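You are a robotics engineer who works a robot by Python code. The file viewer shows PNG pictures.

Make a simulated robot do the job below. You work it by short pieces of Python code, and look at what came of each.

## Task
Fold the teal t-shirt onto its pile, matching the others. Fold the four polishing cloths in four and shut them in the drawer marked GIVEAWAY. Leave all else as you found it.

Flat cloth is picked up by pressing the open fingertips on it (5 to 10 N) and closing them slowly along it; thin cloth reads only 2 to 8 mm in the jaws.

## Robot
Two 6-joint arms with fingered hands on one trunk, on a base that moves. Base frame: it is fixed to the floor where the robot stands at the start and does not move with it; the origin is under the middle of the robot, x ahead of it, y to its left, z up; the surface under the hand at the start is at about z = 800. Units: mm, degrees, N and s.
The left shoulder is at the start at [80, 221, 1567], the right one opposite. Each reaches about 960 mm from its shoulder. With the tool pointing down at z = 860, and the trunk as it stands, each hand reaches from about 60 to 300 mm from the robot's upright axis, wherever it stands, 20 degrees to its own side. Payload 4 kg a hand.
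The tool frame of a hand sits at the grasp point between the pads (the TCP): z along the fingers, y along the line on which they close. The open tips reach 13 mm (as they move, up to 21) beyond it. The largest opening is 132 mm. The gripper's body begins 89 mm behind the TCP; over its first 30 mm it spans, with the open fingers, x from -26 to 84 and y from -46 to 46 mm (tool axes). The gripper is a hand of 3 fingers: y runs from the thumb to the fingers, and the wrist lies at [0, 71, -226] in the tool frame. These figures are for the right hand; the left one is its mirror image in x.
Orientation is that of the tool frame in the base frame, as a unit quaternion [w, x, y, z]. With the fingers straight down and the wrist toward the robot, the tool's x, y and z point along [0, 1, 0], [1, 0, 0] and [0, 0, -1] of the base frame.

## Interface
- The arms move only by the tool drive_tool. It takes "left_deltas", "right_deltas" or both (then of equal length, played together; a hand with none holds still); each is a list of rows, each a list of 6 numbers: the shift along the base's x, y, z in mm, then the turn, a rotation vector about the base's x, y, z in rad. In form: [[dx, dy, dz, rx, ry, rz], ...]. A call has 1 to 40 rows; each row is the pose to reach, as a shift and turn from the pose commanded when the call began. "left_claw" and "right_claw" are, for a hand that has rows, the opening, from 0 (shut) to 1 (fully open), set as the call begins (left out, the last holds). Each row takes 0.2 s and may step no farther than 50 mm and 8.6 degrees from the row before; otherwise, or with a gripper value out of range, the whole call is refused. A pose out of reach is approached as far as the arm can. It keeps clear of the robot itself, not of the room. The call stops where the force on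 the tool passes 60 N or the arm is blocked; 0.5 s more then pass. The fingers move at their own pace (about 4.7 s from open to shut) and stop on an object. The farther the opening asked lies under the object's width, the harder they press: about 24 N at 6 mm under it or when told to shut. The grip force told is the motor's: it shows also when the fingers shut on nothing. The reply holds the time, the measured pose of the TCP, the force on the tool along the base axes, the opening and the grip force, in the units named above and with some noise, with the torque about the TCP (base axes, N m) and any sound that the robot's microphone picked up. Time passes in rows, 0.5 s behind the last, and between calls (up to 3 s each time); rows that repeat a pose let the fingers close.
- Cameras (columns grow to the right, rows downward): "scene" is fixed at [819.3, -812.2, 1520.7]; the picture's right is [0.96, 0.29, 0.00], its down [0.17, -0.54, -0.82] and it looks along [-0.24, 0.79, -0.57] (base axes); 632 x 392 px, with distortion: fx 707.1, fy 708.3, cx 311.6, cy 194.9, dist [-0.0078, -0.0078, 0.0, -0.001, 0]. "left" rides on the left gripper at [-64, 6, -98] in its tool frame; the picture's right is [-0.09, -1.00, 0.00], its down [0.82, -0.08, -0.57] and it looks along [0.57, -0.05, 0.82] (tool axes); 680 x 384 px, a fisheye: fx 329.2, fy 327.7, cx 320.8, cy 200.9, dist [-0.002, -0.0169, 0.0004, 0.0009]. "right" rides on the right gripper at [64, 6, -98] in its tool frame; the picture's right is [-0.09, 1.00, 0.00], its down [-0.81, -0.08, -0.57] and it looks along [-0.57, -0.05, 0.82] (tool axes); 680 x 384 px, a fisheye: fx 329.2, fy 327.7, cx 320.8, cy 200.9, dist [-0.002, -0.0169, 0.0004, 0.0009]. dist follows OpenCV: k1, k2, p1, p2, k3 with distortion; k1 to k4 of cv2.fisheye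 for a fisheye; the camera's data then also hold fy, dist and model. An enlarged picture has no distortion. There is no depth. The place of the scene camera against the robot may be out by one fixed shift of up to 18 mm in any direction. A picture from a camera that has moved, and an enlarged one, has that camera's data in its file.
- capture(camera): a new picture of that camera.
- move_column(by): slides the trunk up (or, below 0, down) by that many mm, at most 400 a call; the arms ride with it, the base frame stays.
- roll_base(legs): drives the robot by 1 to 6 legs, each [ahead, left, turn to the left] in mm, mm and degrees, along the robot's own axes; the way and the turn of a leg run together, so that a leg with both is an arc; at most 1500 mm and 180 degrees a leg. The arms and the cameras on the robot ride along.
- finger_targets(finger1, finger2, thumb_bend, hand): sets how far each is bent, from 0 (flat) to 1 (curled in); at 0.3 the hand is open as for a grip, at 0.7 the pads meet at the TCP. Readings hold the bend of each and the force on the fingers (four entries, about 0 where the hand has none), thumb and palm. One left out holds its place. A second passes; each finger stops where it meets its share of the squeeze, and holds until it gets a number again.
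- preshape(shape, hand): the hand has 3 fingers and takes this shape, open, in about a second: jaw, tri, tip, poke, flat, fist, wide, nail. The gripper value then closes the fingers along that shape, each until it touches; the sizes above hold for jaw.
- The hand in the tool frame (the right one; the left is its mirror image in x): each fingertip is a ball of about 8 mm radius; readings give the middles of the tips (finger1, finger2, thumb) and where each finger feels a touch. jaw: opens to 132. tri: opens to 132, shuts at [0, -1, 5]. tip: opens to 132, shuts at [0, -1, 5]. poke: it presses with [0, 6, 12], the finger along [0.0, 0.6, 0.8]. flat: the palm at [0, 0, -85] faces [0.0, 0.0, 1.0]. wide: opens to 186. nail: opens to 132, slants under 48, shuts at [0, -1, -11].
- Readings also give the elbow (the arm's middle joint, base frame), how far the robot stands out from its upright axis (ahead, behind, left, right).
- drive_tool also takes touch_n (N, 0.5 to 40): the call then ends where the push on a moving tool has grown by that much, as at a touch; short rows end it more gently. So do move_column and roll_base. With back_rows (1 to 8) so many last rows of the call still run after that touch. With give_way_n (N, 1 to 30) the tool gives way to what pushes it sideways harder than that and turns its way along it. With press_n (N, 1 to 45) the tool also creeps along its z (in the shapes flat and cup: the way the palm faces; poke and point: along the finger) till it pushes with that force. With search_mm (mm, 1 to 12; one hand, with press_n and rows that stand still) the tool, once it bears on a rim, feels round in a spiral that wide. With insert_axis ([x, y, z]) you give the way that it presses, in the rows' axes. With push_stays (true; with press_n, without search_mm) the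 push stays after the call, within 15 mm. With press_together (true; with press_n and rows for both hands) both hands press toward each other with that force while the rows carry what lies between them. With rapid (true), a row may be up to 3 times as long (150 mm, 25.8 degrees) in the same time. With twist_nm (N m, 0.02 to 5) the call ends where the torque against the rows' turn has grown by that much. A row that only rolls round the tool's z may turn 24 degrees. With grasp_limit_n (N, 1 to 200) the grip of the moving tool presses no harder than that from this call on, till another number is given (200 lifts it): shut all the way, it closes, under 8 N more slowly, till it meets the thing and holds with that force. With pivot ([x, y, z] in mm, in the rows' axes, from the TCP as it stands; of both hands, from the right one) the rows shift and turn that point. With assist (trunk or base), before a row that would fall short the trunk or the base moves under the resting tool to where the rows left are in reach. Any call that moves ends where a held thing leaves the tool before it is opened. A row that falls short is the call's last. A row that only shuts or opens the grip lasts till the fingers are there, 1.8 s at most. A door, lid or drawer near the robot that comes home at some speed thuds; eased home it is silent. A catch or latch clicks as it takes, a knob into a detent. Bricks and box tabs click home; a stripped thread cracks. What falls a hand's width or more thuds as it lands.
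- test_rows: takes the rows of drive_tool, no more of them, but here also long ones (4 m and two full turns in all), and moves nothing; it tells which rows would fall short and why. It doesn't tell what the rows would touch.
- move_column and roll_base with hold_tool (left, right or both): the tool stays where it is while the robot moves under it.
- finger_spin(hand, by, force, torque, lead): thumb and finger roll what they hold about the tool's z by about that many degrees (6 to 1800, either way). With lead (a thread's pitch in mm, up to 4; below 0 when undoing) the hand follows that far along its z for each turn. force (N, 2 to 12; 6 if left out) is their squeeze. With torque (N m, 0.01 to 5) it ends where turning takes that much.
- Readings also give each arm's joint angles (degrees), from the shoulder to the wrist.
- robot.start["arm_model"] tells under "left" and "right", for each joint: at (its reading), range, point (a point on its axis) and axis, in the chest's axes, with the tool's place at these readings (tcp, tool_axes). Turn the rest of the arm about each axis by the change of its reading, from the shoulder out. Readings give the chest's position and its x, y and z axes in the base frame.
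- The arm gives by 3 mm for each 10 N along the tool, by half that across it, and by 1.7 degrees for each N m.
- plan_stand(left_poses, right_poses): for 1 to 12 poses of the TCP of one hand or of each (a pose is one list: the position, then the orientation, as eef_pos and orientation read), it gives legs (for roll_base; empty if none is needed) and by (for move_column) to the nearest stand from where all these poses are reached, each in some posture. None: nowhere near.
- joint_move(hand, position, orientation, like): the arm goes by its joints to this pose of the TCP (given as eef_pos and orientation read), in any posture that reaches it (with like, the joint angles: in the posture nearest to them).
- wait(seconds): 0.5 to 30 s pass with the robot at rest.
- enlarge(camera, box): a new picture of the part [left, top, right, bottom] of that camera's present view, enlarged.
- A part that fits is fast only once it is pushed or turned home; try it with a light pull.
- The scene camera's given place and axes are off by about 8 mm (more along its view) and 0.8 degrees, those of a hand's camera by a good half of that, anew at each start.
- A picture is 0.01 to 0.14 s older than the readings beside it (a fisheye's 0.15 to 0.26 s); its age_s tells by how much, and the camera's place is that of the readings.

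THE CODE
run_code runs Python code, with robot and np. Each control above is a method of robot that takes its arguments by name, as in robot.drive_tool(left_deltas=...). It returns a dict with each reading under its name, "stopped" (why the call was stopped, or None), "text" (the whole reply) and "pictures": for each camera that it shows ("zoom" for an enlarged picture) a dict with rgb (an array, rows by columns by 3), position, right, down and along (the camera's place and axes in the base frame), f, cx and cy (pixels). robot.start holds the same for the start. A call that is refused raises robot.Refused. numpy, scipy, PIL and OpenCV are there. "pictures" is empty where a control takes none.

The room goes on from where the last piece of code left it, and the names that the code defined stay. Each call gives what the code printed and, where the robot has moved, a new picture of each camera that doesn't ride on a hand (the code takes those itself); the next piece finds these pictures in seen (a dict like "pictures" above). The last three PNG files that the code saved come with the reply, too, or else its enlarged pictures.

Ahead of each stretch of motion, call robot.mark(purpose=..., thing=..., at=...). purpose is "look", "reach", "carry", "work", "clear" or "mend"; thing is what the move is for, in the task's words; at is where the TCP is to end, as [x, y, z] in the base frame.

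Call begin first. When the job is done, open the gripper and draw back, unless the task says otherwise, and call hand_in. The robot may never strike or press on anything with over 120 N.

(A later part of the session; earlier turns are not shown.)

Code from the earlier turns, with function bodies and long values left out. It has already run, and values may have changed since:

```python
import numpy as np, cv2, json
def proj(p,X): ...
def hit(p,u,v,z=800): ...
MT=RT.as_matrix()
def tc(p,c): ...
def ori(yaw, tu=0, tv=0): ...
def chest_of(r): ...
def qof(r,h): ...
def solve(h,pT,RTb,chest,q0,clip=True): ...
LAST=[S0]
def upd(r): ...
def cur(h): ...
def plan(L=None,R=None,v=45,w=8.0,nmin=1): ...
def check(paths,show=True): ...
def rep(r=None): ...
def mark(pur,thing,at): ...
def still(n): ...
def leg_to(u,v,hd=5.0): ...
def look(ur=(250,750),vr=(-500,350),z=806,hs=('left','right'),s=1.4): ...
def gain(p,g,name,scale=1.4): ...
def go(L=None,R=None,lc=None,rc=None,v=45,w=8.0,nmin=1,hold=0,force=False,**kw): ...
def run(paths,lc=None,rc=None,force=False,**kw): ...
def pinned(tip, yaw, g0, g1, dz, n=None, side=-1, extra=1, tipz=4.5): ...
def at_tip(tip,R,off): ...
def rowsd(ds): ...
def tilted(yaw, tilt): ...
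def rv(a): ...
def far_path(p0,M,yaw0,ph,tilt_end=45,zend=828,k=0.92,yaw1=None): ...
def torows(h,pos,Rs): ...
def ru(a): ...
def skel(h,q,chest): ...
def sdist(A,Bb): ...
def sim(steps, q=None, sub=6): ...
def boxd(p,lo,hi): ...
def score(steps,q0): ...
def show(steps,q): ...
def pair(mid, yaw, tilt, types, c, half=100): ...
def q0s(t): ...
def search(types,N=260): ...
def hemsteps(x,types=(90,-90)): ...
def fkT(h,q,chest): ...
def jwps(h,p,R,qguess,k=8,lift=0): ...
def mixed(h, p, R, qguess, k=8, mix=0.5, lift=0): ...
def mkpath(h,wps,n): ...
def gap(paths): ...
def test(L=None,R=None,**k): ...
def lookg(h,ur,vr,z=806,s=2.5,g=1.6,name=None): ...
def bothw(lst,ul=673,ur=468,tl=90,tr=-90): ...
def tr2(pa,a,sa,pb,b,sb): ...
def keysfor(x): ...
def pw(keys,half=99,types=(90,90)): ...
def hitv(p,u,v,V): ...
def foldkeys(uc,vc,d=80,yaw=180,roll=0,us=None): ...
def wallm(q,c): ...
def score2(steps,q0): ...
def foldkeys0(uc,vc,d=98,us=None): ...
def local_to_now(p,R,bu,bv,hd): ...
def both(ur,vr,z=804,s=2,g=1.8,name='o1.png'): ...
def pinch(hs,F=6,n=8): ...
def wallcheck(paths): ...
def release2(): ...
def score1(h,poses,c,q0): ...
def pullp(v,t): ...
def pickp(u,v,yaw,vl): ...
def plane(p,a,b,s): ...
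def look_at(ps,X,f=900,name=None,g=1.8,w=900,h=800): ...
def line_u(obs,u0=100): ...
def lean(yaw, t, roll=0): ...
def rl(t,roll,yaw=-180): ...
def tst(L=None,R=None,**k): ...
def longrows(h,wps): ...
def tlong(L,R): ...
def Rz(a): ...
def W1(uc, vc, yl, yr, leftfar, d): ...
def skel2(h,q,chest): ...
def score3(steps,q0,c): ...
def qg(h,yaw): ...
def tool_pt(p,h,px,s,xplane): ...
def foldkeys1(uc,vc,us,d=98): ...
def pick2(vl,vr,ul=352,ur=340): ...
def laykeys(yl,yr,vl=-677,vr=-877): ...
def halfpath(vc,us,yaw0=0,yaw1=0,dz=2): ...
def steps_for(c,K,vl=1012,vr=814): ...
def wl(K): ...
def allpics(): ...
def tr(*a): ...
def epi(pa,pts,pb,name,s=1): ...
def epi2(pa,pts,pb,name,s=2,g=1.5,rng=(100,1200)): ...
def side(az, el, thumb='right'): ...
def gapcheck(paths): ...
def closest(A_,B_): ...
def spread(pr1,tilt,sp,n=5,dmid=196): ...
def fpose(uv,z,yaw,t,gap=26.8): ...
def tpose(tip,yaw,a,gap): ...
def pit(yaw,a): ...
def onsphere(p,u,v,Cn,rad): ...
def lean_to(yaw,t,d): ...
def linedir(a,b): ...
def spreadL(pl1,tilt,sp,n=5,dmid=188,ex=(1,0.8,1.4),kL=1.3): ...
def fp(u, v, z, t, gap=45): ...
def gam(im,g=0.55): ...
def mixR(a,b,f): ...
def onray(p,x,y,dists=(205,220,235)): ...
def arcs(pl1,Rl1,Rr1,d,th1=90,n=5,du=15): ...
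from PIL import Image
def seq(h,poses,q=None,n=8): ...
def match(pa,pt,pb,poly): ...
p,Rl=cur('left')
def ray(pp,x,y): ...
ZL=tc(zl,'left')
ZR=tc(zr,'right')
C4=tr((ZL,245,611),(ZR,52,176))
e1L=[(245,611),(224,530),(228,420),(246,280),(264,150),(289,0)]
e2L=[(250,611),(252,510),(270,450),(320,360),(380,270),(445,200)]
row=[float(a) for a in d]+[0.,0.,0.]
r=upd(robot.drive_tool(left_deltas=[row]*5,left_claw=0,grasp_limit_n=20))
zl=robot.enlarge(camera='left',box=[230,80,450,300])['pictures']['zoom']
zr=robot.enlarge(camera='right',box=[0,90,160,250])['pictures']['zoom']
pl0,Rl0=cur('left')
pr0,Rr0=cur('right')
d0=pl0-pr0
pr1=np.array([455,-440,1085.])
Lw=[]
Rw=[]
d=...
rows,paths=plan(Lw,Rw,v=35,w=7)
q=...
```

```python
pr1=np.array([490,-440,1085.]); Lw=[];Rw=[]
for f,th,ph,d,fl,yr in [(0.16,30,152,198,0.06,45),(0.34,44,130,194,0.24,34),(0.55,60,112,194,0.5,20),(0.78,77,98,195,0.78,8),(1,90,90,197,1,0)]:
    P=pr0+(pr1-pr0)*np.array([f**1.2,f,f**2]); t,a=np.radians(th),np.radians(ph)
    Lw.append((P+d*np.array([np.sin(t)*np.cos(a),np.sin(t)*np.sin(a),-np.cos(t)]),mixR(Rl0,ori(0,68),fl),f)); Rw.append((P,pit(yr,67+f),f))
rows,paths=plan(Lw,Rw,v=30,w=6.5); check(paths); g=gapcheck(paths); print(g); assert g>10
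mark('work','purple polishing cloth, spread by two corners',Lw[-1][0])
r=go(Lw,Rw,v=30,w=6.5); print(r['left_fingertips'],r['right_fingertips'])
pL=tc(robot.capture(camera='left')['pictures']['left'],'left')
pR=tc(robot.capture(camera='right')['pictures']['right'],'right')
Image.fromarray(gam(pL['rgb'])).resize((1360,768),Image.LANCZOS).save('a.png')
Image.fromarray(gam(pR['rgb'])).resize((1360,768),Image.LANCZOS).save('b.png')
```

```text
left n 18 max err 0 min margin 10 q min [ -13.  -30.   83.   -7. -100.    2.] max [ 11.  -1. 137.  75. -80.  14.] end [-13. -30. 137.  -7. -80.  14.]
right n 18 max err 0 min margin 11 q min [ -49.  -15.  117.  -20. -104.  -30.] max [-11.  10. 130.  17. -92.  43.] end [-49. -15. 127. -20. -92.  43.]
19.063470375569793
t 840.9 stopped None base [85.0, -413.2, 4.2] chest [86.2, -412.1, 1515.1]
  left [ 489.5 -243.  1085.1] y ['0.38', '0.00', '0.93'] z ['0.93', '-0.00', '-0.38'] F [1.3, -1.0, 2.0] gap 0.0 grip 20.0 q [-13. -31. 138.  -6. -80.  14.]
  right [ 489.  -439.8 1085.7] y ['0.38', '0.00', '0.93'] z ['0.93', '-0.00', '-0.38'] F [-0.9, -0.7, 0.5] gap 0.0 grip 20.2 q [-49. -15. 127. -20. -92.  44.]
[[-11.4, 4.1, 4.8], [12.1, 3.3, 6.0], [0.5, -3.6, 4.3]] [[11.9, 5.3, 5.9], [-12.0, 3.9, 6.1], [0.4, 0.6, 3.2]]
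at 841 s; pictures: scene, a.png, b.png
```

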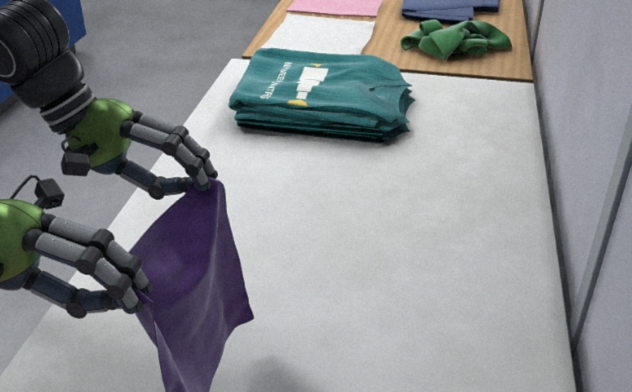

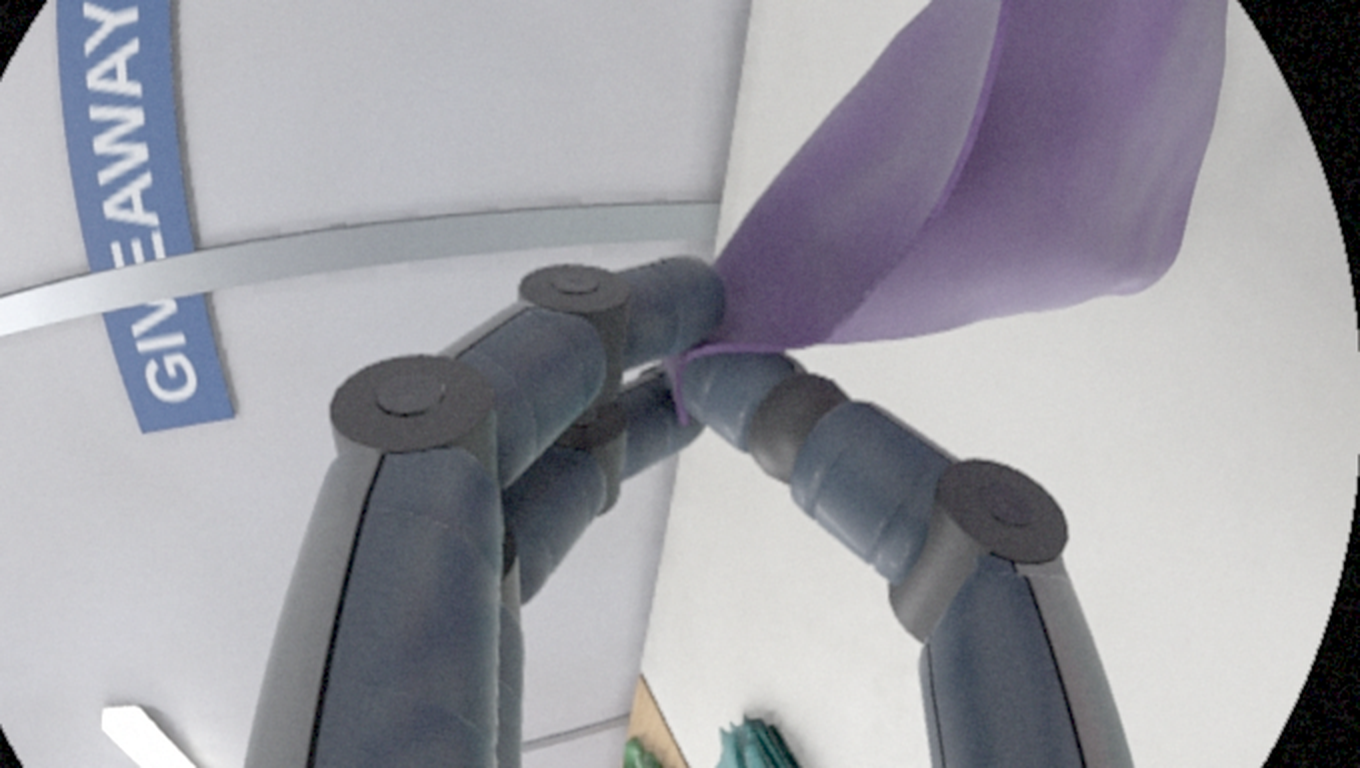

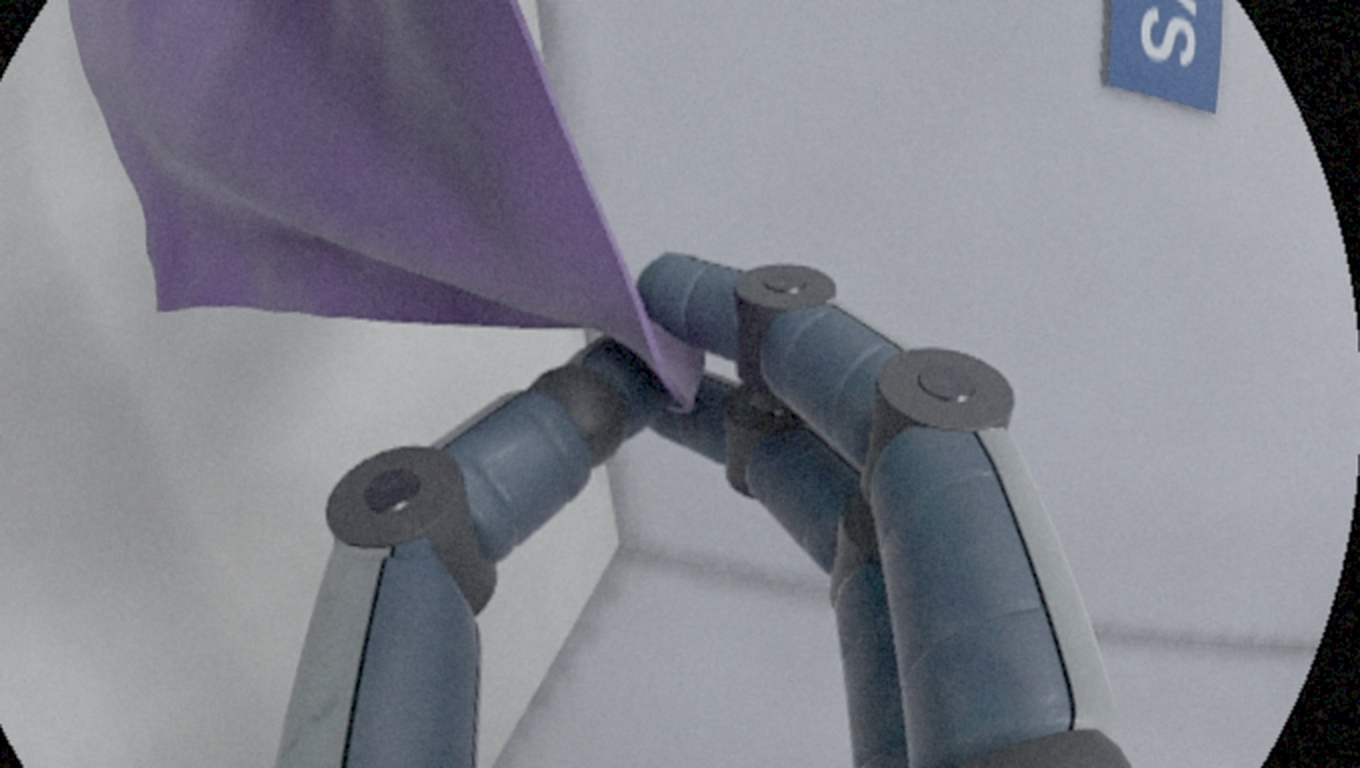

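```python
zr=robot.enlarge(camera='right',box=[260,110,420,260])['pictures']['zoom']; Image.fromarray(gam(zr['rgb'])).save('a.png')
zl=robot.enlarge(camera='left',box=[280,110,440,260])['pictures']['zoom']; Image.fromarray(gam(zl['rgb'])).save('b.png')
zs=robot.enlarge(camera='scene',box=[80,150,320,392])['pictures']['zoom']; Image.fromarray(gam(zs['rgb'],0.6)).save('c.png')
```

```text
at 843 s; pictures: a.png, b.png, c.png
```

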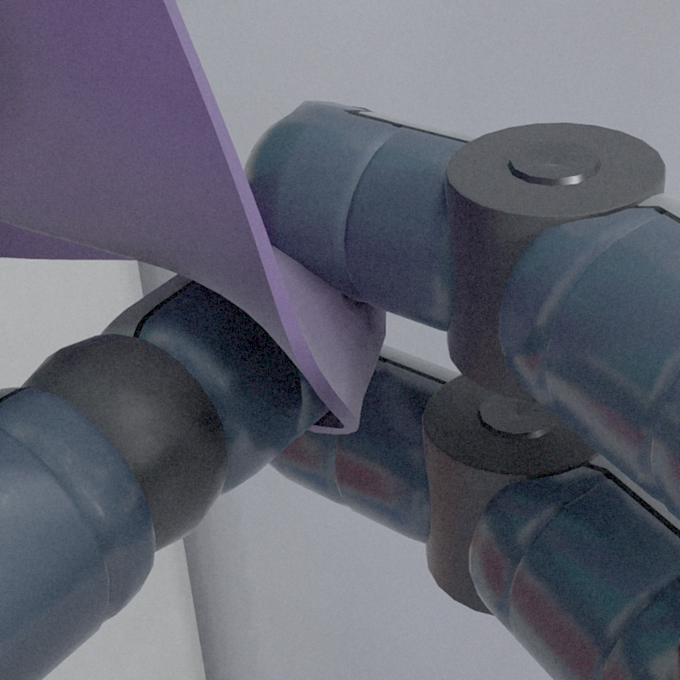

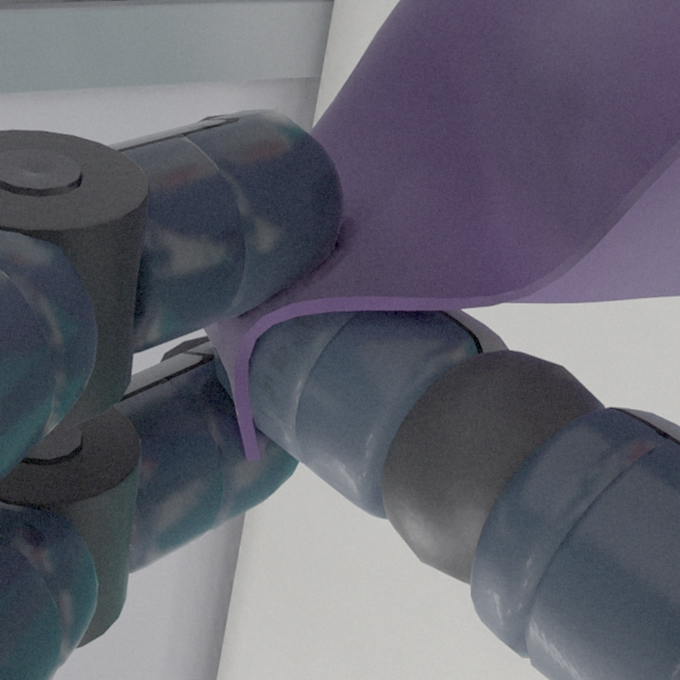

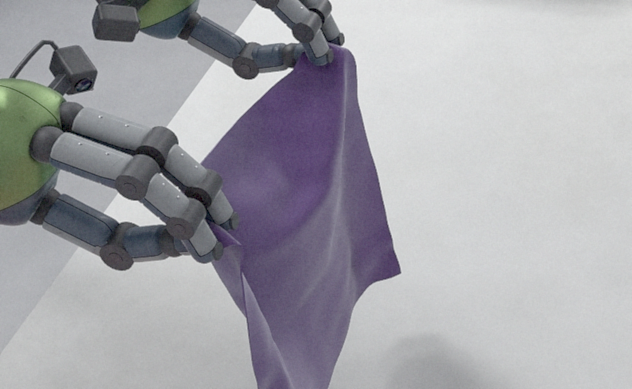

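```python
mark('carry','purple polishing cloth, to the folding place',[215,-22,1085])
r=upd(robot.roll_base(legs=[leg_to(-226,-200)])); rep(r); print(r['left_fingertips'],r['right_fingertips'])
```

```text
t 846.0 stopped None base [-214.7, -223.4, 5.5] chest [-210.7, -220.0, 1515.1]
  left [ 206.8  -15.3 1085.8] y ['0.38', '0.01', '0.93'] z ['0.93', '0.02', '-0.38'] F [0.8, -0.9, 2.1] gap 0.0 grip 20.3 q [-13. -31. 138.  -6. -80.  14.]
  right [ 211.1 -212.  1085.8] y ['0.37', '0.01', '0.93'] z ['0.93', '0.02', '-0.37'] F [-0.9, -1.3, -0.3] gap 0.0 grip 19.5 q [-49. -15. 127. -20. -92.  43.]
[[-11.4, 4.1, 4.8], [12.1, 3.3, 6.0], [0.5, -3.6, 4.3]] [[11.9, 5.3, 5.9], [-12.0, 3.9, 6.1], [0.4, 0.6, 3.2]]
at 846 s; pictures: scene
```

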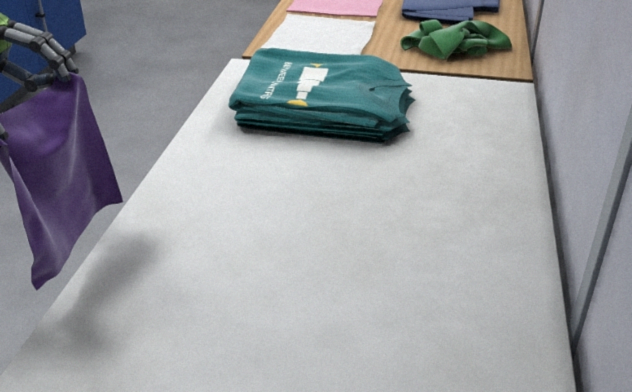

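```python
ps=tc(robot.capture(camera='scene')['pictures']['scene'],'scene')
print(proj(ps,cur('left')[0]),proj(ps,cur('right')[0]),proj(ps,cur('right')[0]-[0,0,240]))
zs=robot.enlarge(camera='scene',box=[0,90,240,392])['pictures']['zoom']; Image.fromarray(gam(zs['rgb'],0.6)).resize((zs['rgb'].shape[1]*2,zs['rgb'].shape[0]*2),Image.LANCZOS).save('c.png'); ZS=tc(zs,'scene')
pL=tc(robot.capture(camera='left')['pictures']['left'],'left')
pR=tc(robot.capture(camera='right')['pictures']['right'],'right')
Image.fromarray(gam(pL['rgb'])).resize((1360,768),Image.LANCZOS).save('a.png')
Image.fromarray(gam(pR['rgb'])).resize((1360,768),Image.LANCZOS).save('b.png')
```

```text
[64. 75.] [ -9.5 142.4] [ 34.2 290. ]
at 848 s; pictures: c.png, a.png, b.png
```

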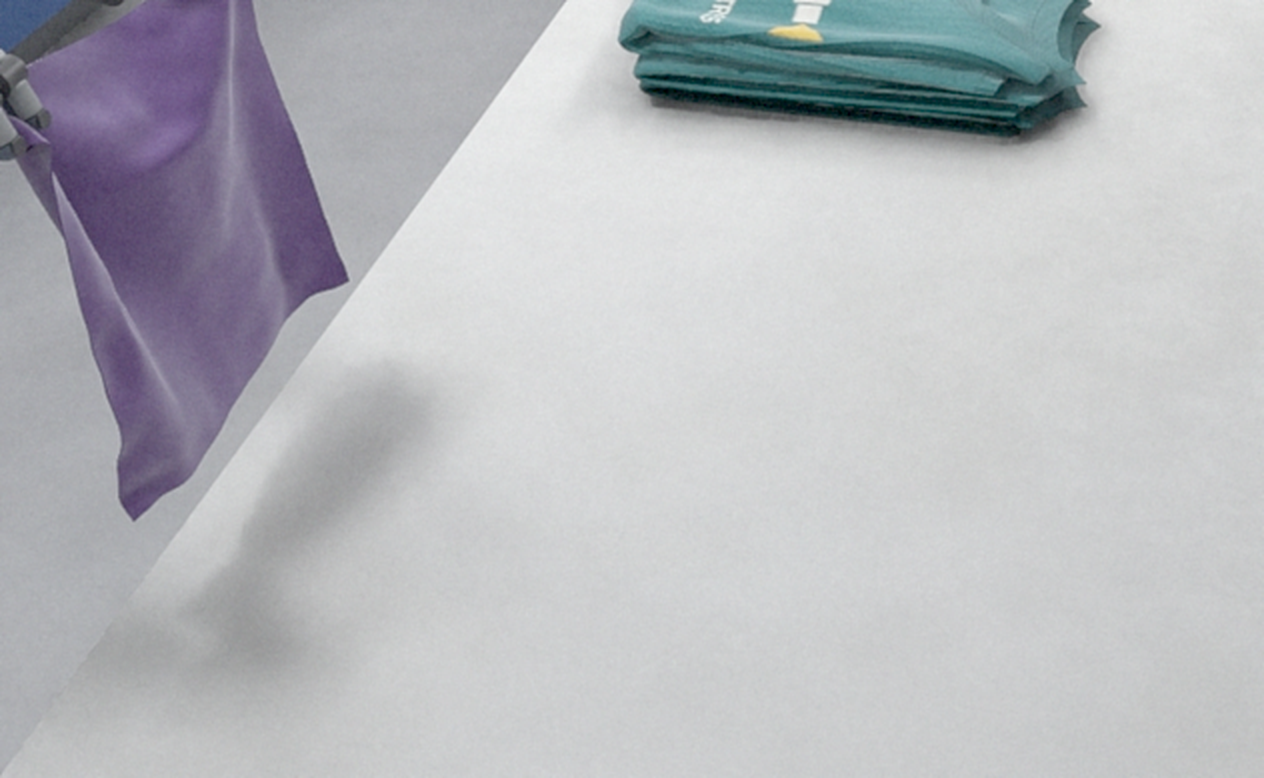

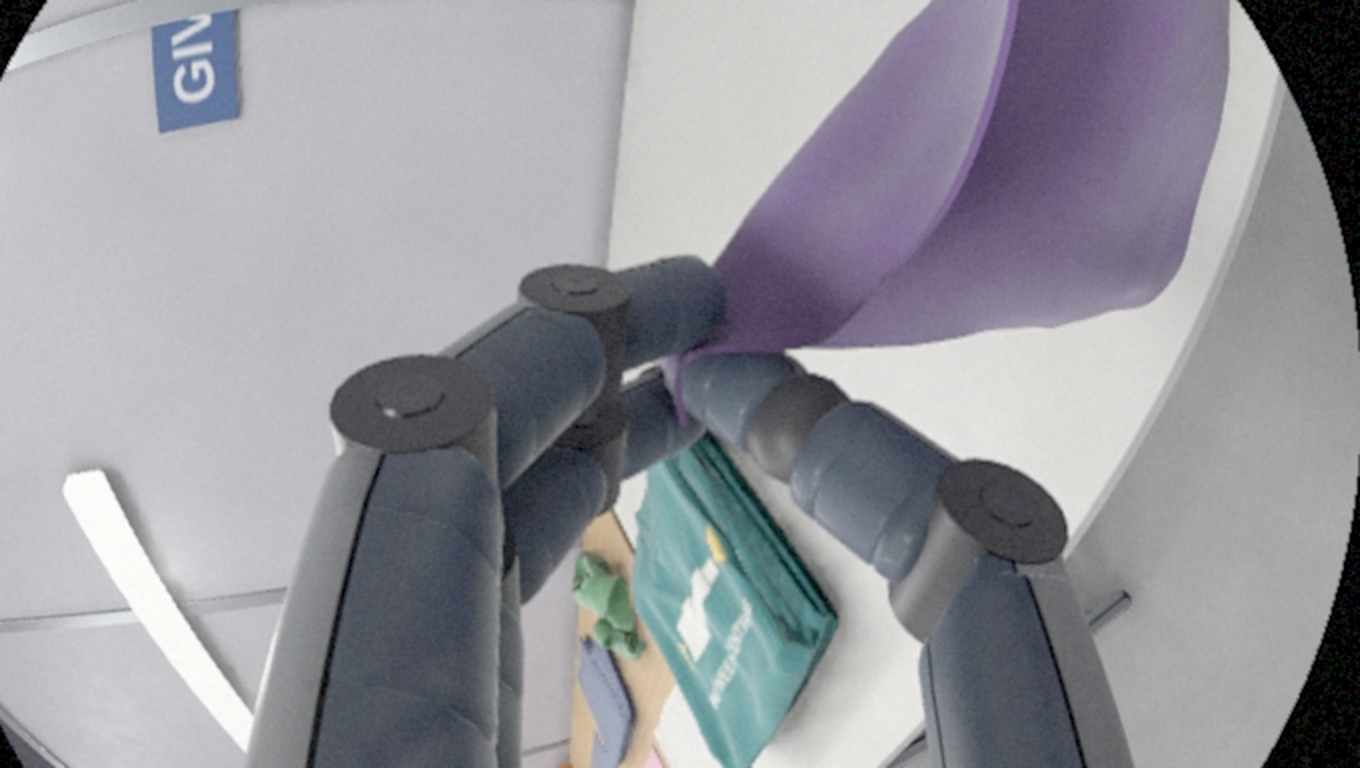

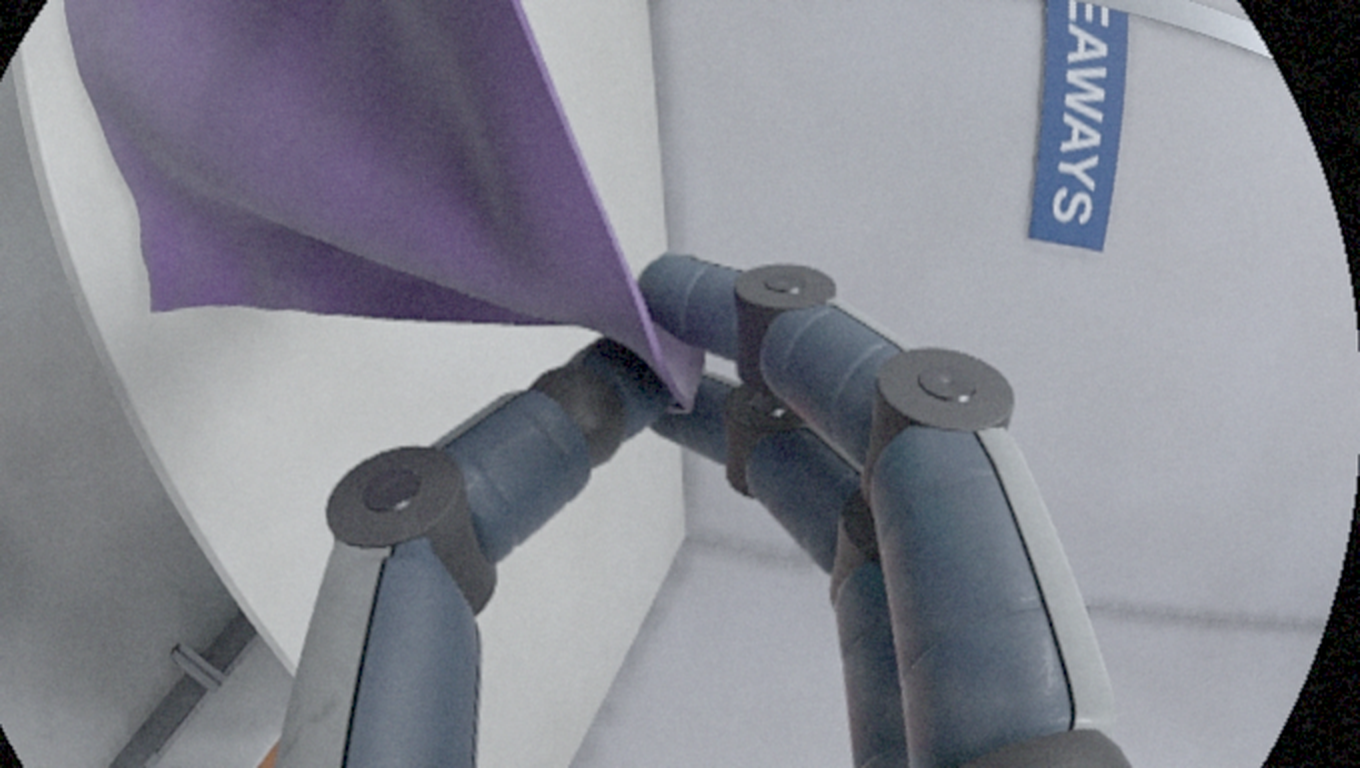

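```python
Cr=tr((ZS,66.5,260),(pR,76,155.5))
d=ray(ZS,174,140.5); o=ZS['position']
for v_ in (-30,-15,0,15):
    X=o+d*(v_-o[1])/d[1]; print(v_,X.round(),round(np.linalg.norm(X-cur('left')[0])),(proj(pL,X)*2).round())
print('right len',np.linalg.norm(Cr-cur('right')[0]))
zs2=robot.enlarge(camera='scene',box=[0,40,130,170])['pictures']['zoom']; Image.fromarray(gam(zs2['rgb'],0.6)).resize((zs2['rgb'].shape[1]*2,zs2['rgb'].shape[0]*2),Image.LANCZOS).save('c.png'); ZS2=tc(zs2,'scene'); print(zs2['rgb'].shape)
```

```text
[ 227.2 -223.9  854.4] [2.1 2.1]
-30 [273. -30. 886.] 211 [1050.  202.]
-15 [265. -15. 875.] 219 [1066.  244.]
0 [257.   0. 864.] 228 [1080.  284.]
15 [248.  15. 853.] 239 [1093.  321.]
right len 232.27475287613026
(389, 632, 3)
at 849 s; pictures: c.png
```

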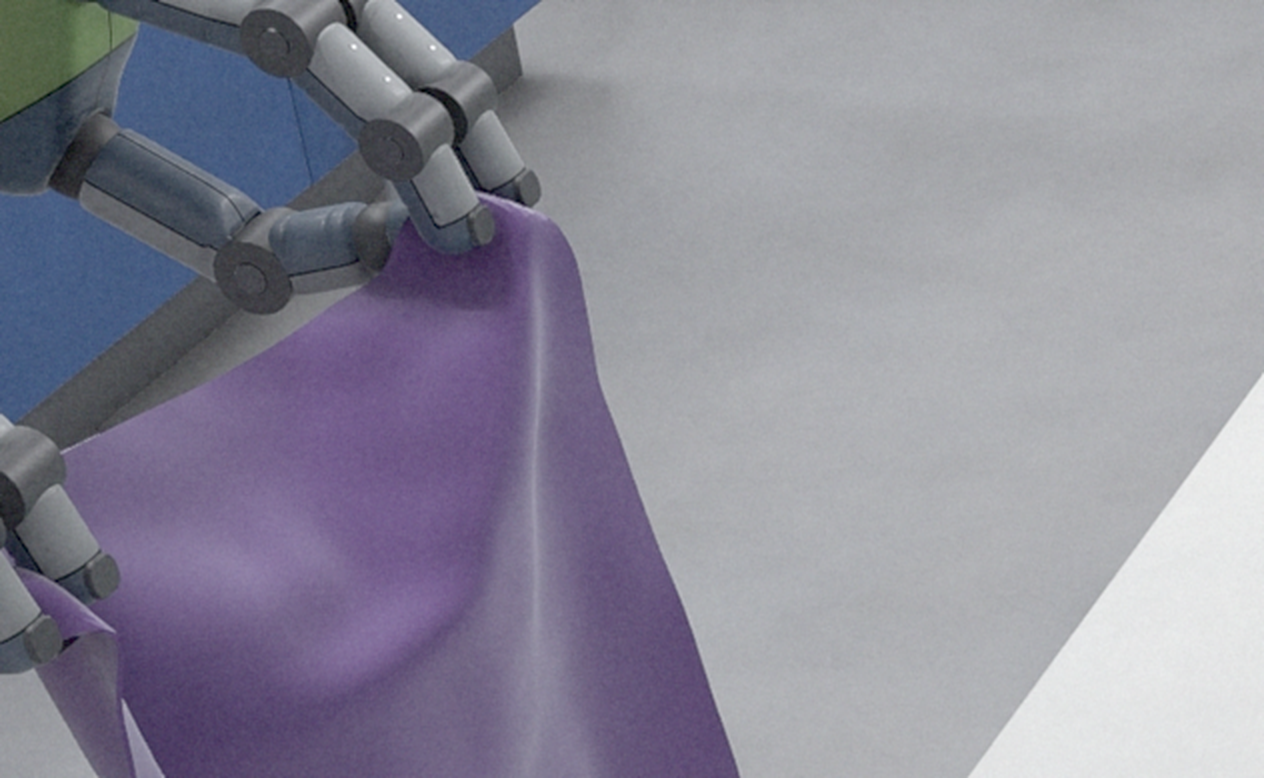

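```python
eL=np.array([(700,350),(790,348),(830,338),(900,265),(945,200),(980,130),(1003,60),(1014,0)])/2
eR=np.array([(680,400),(640,300),(580,150),(520,0)])/2
pts=[]
for pt in [(400,228),(378,276),(320,312),(250,358),(170,402),(70,450)]:
    s,X,q=match(ZS2,(pt[0]/2,pt[1]/2),pL,eL); print(pt,X.round(),round(s,1),(q*2).round(),(proj(pR,X)*2).round()); pts.append(X)
for pt in [(980,130),(1003,60),(1014,0)]:
    s,X,q=match(pL,(pt[0]/2,pt[1]/2),pR,eR); print(pt,X.round(),round(s,1),(q*2).round())
```

```text
(400, 228) [ 199.  -26. 1085.] 0.1 [725. 349.] [-20000. -20000.]
(378, 276) [ 193.  -30. 1074.] 0.1 [812. 342.] [-20000. -20000.]
(320, 312) [ 185.  -45. 1071.] 0.1 [888. 278.] [-20000. -20000.]
(250, 358) [ 179.  -67. 1069.] 0.1 [974. 142.] [-20000. -20000.]
(170, 402) [ 174.  -88. 1070.] 7.1 [1014.    0.] [-20000. -20000.]
(70, 450) [ 164.  -96. 1069.] 31.0 [1014.    0.] [-20000. -20000.]
(980, 130) [  77.  -97. 1164.] 51.9 [680. 400.]
(1003, 60) [  78.  -93. 1163.] 55.9 [680. 400.]
(1014, 0) [  79.  -91. 1162.] 58.8 [680. 400.]
at 849 s; pictures: none, as the robot has not moved
```

```python
vc=-114; sp=206
W=[(168,1066,68),(148,1030,68),(152,1002,67),(192,988,64),(262,974,58),(332,944,51),(390,905,44),(420,890,42)]
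Lw=[((u,vc+sp/2,z),ori(0,t)) for u,z,t in W]; Rw=[((u,vc-sp/2,z),ori(0,t)) for u,z,t in W]
rows,paths=plan(Lw,Rw,v=24); check(paths); g=gapcheck(paths); print(g,tst(Lw,Rw,v=24)); assert g>10
mark('work','purple polishing cloth, lay the lower half',Lw[-1][0])
r=go(Lw,Rw,v=24); print(r['left_fingertips'],r['right_fingertips'])
```

```text
left n 22 max err 0 min margin 9 q min [-15. -41.  70.  -7. -87.   4.] max [ -4.  16. 138.  -0. -63.  16.] end [ -4.  16.  70.  -0. -84.   4.]
right n 22 max err 0 min margin 19 q min [-60. -22.  60. -24. -92.  23.] max [-23.  23. 128.  -1. -81.  59.] end [-23.  23.  60.  -1. -81.  23.]
21.705152283429427 every row is in reach
t 854.0 stopped None base [-214.7, -223.4, 5.5] chest [-206.2, -220.3, 1515.1]
  left [420.9 -12.2 889.6] y ['0.74', '0.00', '0.67'] z ['0.67', '-0.00', '-0.74'] F [-0.5, -0.1, 2.1] gap 0.0 grip 20.6 q [ -4.  15.  72.   0. -85.   4.]
  right [ 421.3 -217.9  889.5] y ['0.75', '0.00', '0.67'] z ['0.67', '0.00', '-0.75'] F [-1.2, -0.5, 0.1] gap 0.0 grip 19.7 q [-23.  22.  62.  -1. -82.  24.]
[[-11.8, 4.1, 5.7], [12.1, 3.3, 6.0], [0.5, -3.6, 4.3]] [[11.9, 5.3, 5.9], [-12.0, 3.9, 6.1], [0.4, 0.6, 3.2]]
at 854 s; pictures: scene
```

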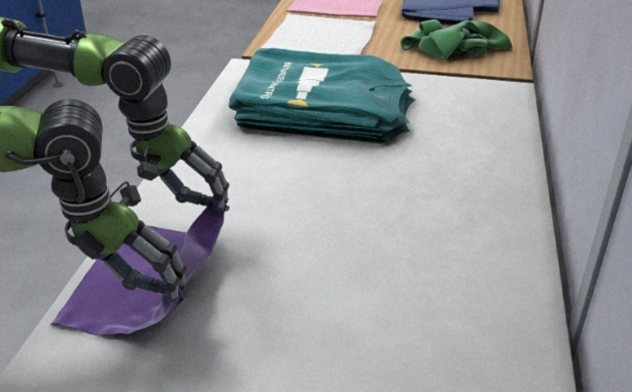

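```python
zs=robot.enlarge(camera='scene',box=[30,190,260,350])['pictures']['zoom']; Image.fromarray(gam(zs['rgb'],0.6)).resize((zs['rgb'].shape[1]*2,zs['rgb'].shape[0]*2),Image.LANCZOS).save('c.png'); ZS=tc(zs,'scene')
pL=tc(robot.capture(camera='left')['pictures']['left'],'left')
pR=tc(robot.capture(camera='right')['pictures']['right'],'right')
Image.fromarray(gam(pL['rgb'])).resize((1360,768),Image.LANCZOS).save('a.png')
Image.fromarray(gam(pR['rgb'])).resize((1360,768),Image.LANCZOS).save('b.png')
```

```text
at 854 s; pictures: c.png, a.png, b.png
```

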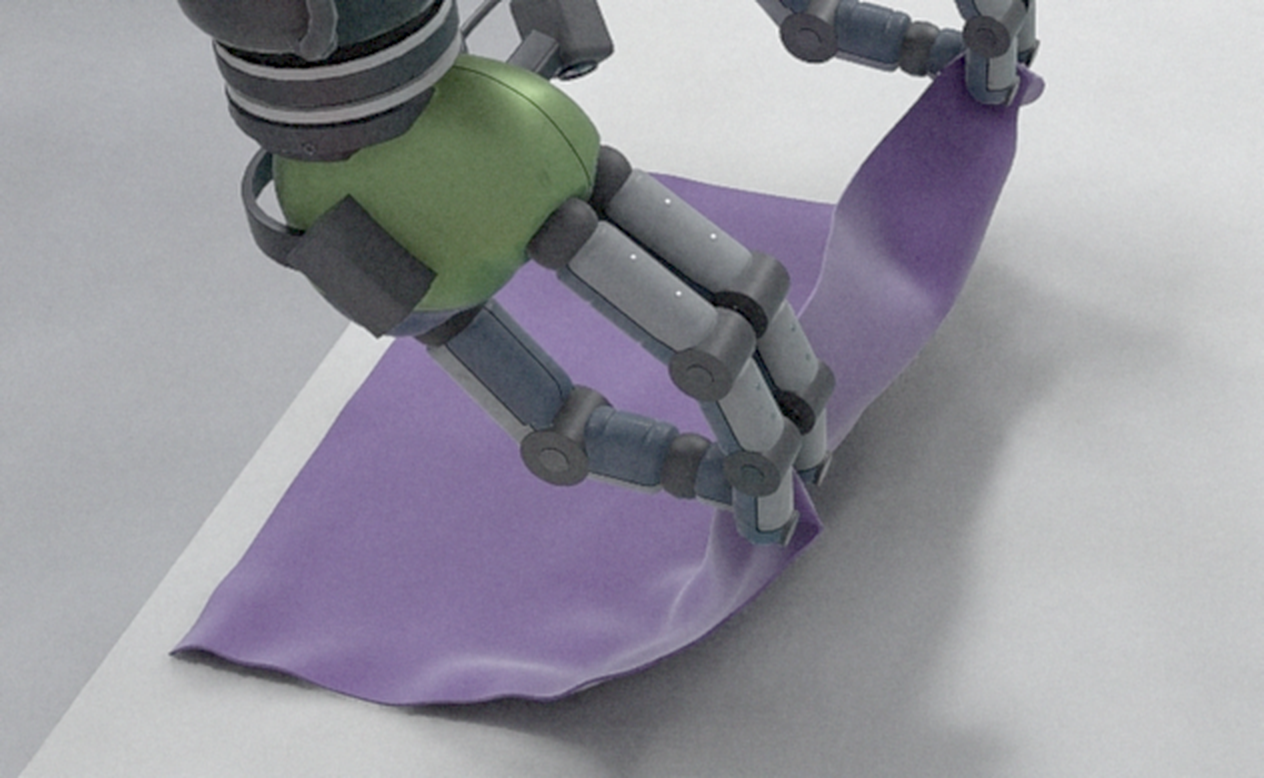

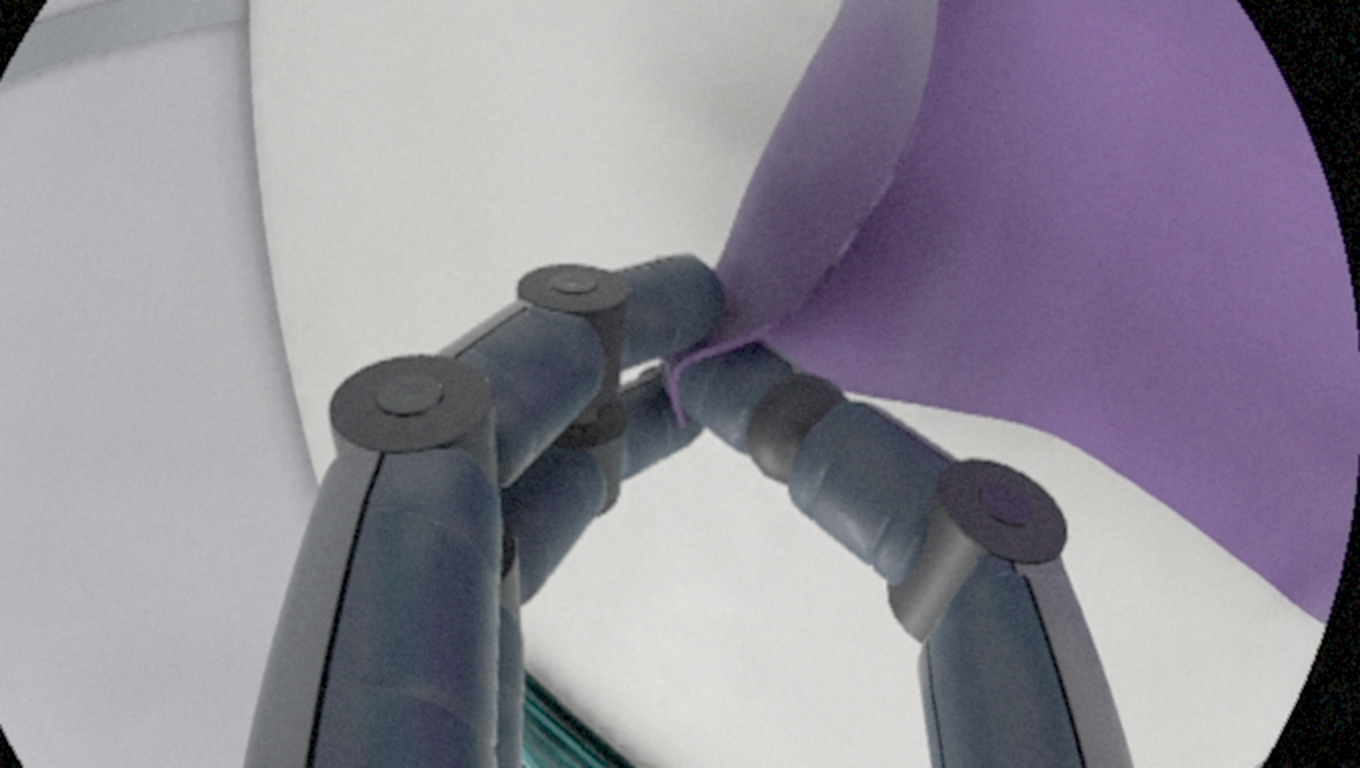

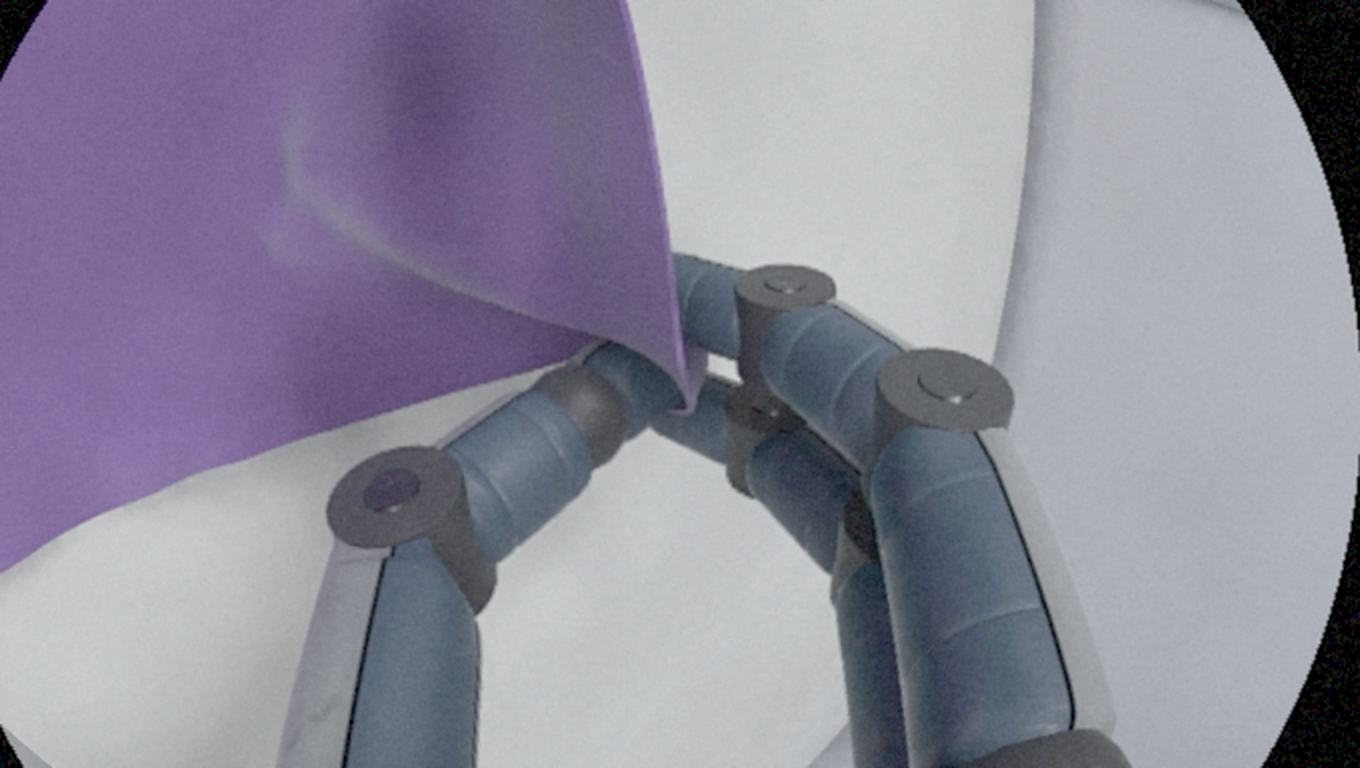

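```python
for q in [(170,654),(215,590),(275,510),(345,410),(395,340),(500,290),(655,175),(835,205),(270,672),(380,703)]:
    print(q,hit(ZS,q[0]/2,q[1]/2,802).round(1))
for q in [(20,775),(200,525),(350,325)]: print('edge',hit(ZS,q[0]/2,q[1]/2,800).round(1))
for q in [(1320,620),(1200,530),(1060,440)]: print('L',hit(pL,q[0]/2,q[1]/2,802).round(1))
for q in [(0,570),(100,517),(200,473)]: print('R',hit(pR,q[0]/2,q[1]/2,802).round(1))
# earlier fold-back code for reference
import linecache
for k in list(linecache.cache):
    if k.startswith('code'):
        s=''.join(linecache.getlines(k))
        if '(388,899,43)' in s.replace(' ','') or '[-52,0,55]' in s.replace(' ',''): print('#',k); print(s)
```

```text
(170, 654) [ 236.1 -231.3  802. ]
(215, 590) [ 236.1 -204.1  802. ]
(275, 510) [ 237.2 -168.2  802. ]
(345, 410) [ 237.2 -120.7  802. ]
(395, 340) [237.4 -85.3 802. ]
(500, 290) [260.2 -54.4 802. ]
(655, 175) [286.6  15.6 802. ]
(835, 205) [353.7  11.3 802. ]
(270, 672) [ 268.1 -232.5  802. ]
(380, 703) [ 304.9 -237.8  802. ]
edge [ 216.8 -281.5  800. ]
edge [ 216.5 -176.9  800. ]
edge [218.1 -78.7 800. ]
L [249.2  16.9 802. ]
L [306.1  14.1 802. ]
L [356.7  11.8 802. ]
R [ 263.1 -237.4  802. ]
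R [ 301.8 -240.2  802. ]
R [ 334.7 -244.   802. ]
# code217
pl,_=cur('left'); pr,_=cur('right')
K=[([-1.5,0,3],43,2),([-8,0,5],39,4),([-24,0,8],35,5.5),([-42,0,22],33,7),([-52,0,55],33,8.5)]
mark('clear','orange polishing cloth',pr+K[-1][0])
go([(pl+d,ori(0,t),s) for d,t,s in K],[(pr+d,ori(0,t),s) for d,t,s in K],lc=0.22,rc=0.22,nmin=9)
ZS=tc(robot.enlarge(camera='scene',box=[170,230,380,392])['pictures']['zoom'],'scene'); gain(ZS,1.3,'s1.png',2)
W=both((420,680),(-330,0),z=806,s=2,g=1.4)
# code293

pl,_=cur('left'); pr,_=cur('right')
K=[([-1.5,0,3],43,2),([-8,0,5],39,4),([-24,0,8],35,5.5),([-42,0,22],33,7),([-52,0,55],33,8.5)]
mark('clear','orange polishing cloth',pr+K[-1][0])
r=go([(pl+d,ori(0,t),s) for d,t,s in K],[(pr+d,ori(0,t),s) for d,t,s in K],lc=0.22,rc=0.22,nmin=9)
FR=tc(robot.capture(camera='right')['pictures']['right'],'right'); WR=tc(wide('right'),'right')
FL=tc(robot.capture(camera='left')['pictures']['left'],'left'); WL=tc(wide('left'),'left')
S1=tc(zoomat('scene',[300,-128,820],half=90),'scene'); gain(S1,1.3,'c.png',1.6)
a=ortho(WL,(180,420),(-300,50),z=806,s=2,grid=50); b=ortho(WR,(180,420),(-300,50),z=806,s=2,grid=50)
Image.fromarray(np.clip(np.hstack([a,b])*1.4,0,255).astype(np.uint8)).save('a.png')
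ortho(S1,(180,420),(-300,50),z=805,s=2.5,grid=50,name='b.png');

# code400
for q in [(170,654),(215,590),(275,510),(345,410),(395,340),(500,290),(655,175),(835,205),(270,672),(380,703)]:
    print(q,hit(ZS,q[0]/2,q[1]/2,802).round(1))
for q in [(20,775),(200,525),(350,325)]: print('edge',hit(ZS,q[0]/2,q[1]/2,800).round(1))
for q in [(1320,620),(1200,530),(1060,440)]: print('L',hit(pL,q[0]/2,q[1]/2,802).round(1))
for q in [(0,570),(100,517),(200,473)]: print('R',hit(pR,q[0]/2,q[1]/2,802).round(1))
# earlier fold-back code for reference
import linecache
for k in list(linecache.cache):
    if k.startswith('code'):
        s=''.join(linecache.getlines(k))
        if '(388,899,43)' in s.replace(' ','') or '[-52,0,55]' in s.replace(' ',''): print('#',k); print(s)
at 854 s; pictures: none, as the robot has not moved
```

```python
eL=np.array([(700,352),(770,328),(850,245),(895,175),(930,70),(938,0)])/2
eR=np.array([(685,395),(668,230),(645,90),(625,0)])/2
pts=[]
for pt in [(955,62),(915,105),(870,160),(835,210),(822,275),(800,315)]:
    s,X,q=match(ZS,(pt[0]/2,pt[1]/2),pL,eL); s2,X2,q2=match(ZS,(pt[0]/2,pt[1]/2),pR,eR); print(pt,X.round(),round(s,1),(q*2).round(),'|',X2.round(),round(s2,1),(q2*2).round())
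```

```text
(955, 62) [415. -21. 893.] 0.2 [717. 346.] | [ 424. -131.  936.] 77.6 [625.   0.]
(915, 105) [405. -34. 884.] 0.1 [817. 279.] | [ 420. -135.  930.] 61.0 [625.   0.]
(870, 160) [398. -59. 879.] 0.1 [908. 135.] | [ 415. -141.  923.] 41.0 [625.   0.]
(835, 210) [397. -81. 876.] 4.8 [938.   0.] | [ 413. -147.  916.] 24.0 [625.   0.]
(822, 275) [398. -85. 858.] 16.1 [938.   0.] | [ 415. -152.  904.] 8.4 [625.   0.]
(800, 315) [396. -89. 848.] 27.0 [938.   0.] | [ 415. -161.  901.] 0.1 [635.  47.]
at 854 s; pictures: none, as the robot has not moved
```

```python
W=[(392,899,43),(355,902,44),(318,890,45),(285,863,45),(256,829,45)]
Lw=[((u+0.3*i,-11+1.1*(i+1),z),ori(0,t)) for i,(u,z,t) in enumerate(W)]
Rw=[((u-0.7*i,-217.6-0.0*(i+1),z),ori(0,t)) for i,(u,z,t) in enumerate(W)]
rows,paths=plan(Lw,Rw,v=20); check(paths); print(gapcheck(paths),Lw[-1][0],Rw[-1][0])
mark('work','purple polishing cloth, first fold',Lw[-1][0])
r=go(Lw,Rw,v=20); print(r['left_fingertips'],r['right_fingertips'])
zs=robot.enlarge(camera='scene',box=[20,190,250,350])['pictures']['zoom']; Image.fromarray(gam(zs['rgb'],0.6)).resize((zs['rgb'].shape[1]*2,zs['rgb'].shape[0]*2),Image.LANCZOS).save('c.png'); ZS=tc(zs,'scene')
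pL=tc(robot.capture(camera='left')['pictures']['left'],'left')
pR=tc(robot.capture(camera='right')['pictures']['right'],'right')
Image.fromarray(gam(pL['rgb'])).resize((1360,768),Image.LANCZOS).save('a.png')
Image.fromarray(gam(pR['rgb'])).resize((1360,768),Image.LANCZOS).save('b.png')
```

```text
left n 12 max err 0 min margin 28 q min [ -5. -10.  73.  -0. -87.   4.] max [ -4.  14.  93.  -0. -74.   5.] end [ -5. -10.  89.  -0. -74.   5.]
right n 12 max err 0 min margin 29 q min [-35.  -2.  63.  -3. -86.  24.] max [-23.  21.  84.  -1. -75.  36.] end [-35.  -2.  81.  -3. -75.  36.]
28.467109048035596 (257.2, -5.5, 829) (253.2, -217.6, 829)
t 857.0 stopped None base [-214.7, -223.4, 5.5] chest [-208.2, -220.7, 1515.1]
  left [257.5  -5.2 828.8] y ['0.71', '-0.00', '0.71'] z ['0.71', '0.01', '-0.71'] F [-0.1, -0.3, 2.4] gap 0.0 grip 20.0 q [ -6. -10.  90.  -1. -74.   6.]
  right [ 252.6 -217.   828.7] y ['0.71', '-0.00', '0.71'] z ['0.71', '-0.00', '-0.71'] F [-0.5, -0.5, 0.4] gap 0.0 grip 20.5 q [-35.  -2.  81.  -3. -75.  36.]
[[-11.8, 4.1, 5.7], [12.1, 3.3, 6.0], [0.5, -3.6, 4.3]] [[11.9, 5.3, 5.9], [-12.0, 3.9, 6.1], [0.4, 0.6, 3.2]]
at 858 s; pictures: scene, c.png, a.png, b.png
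```

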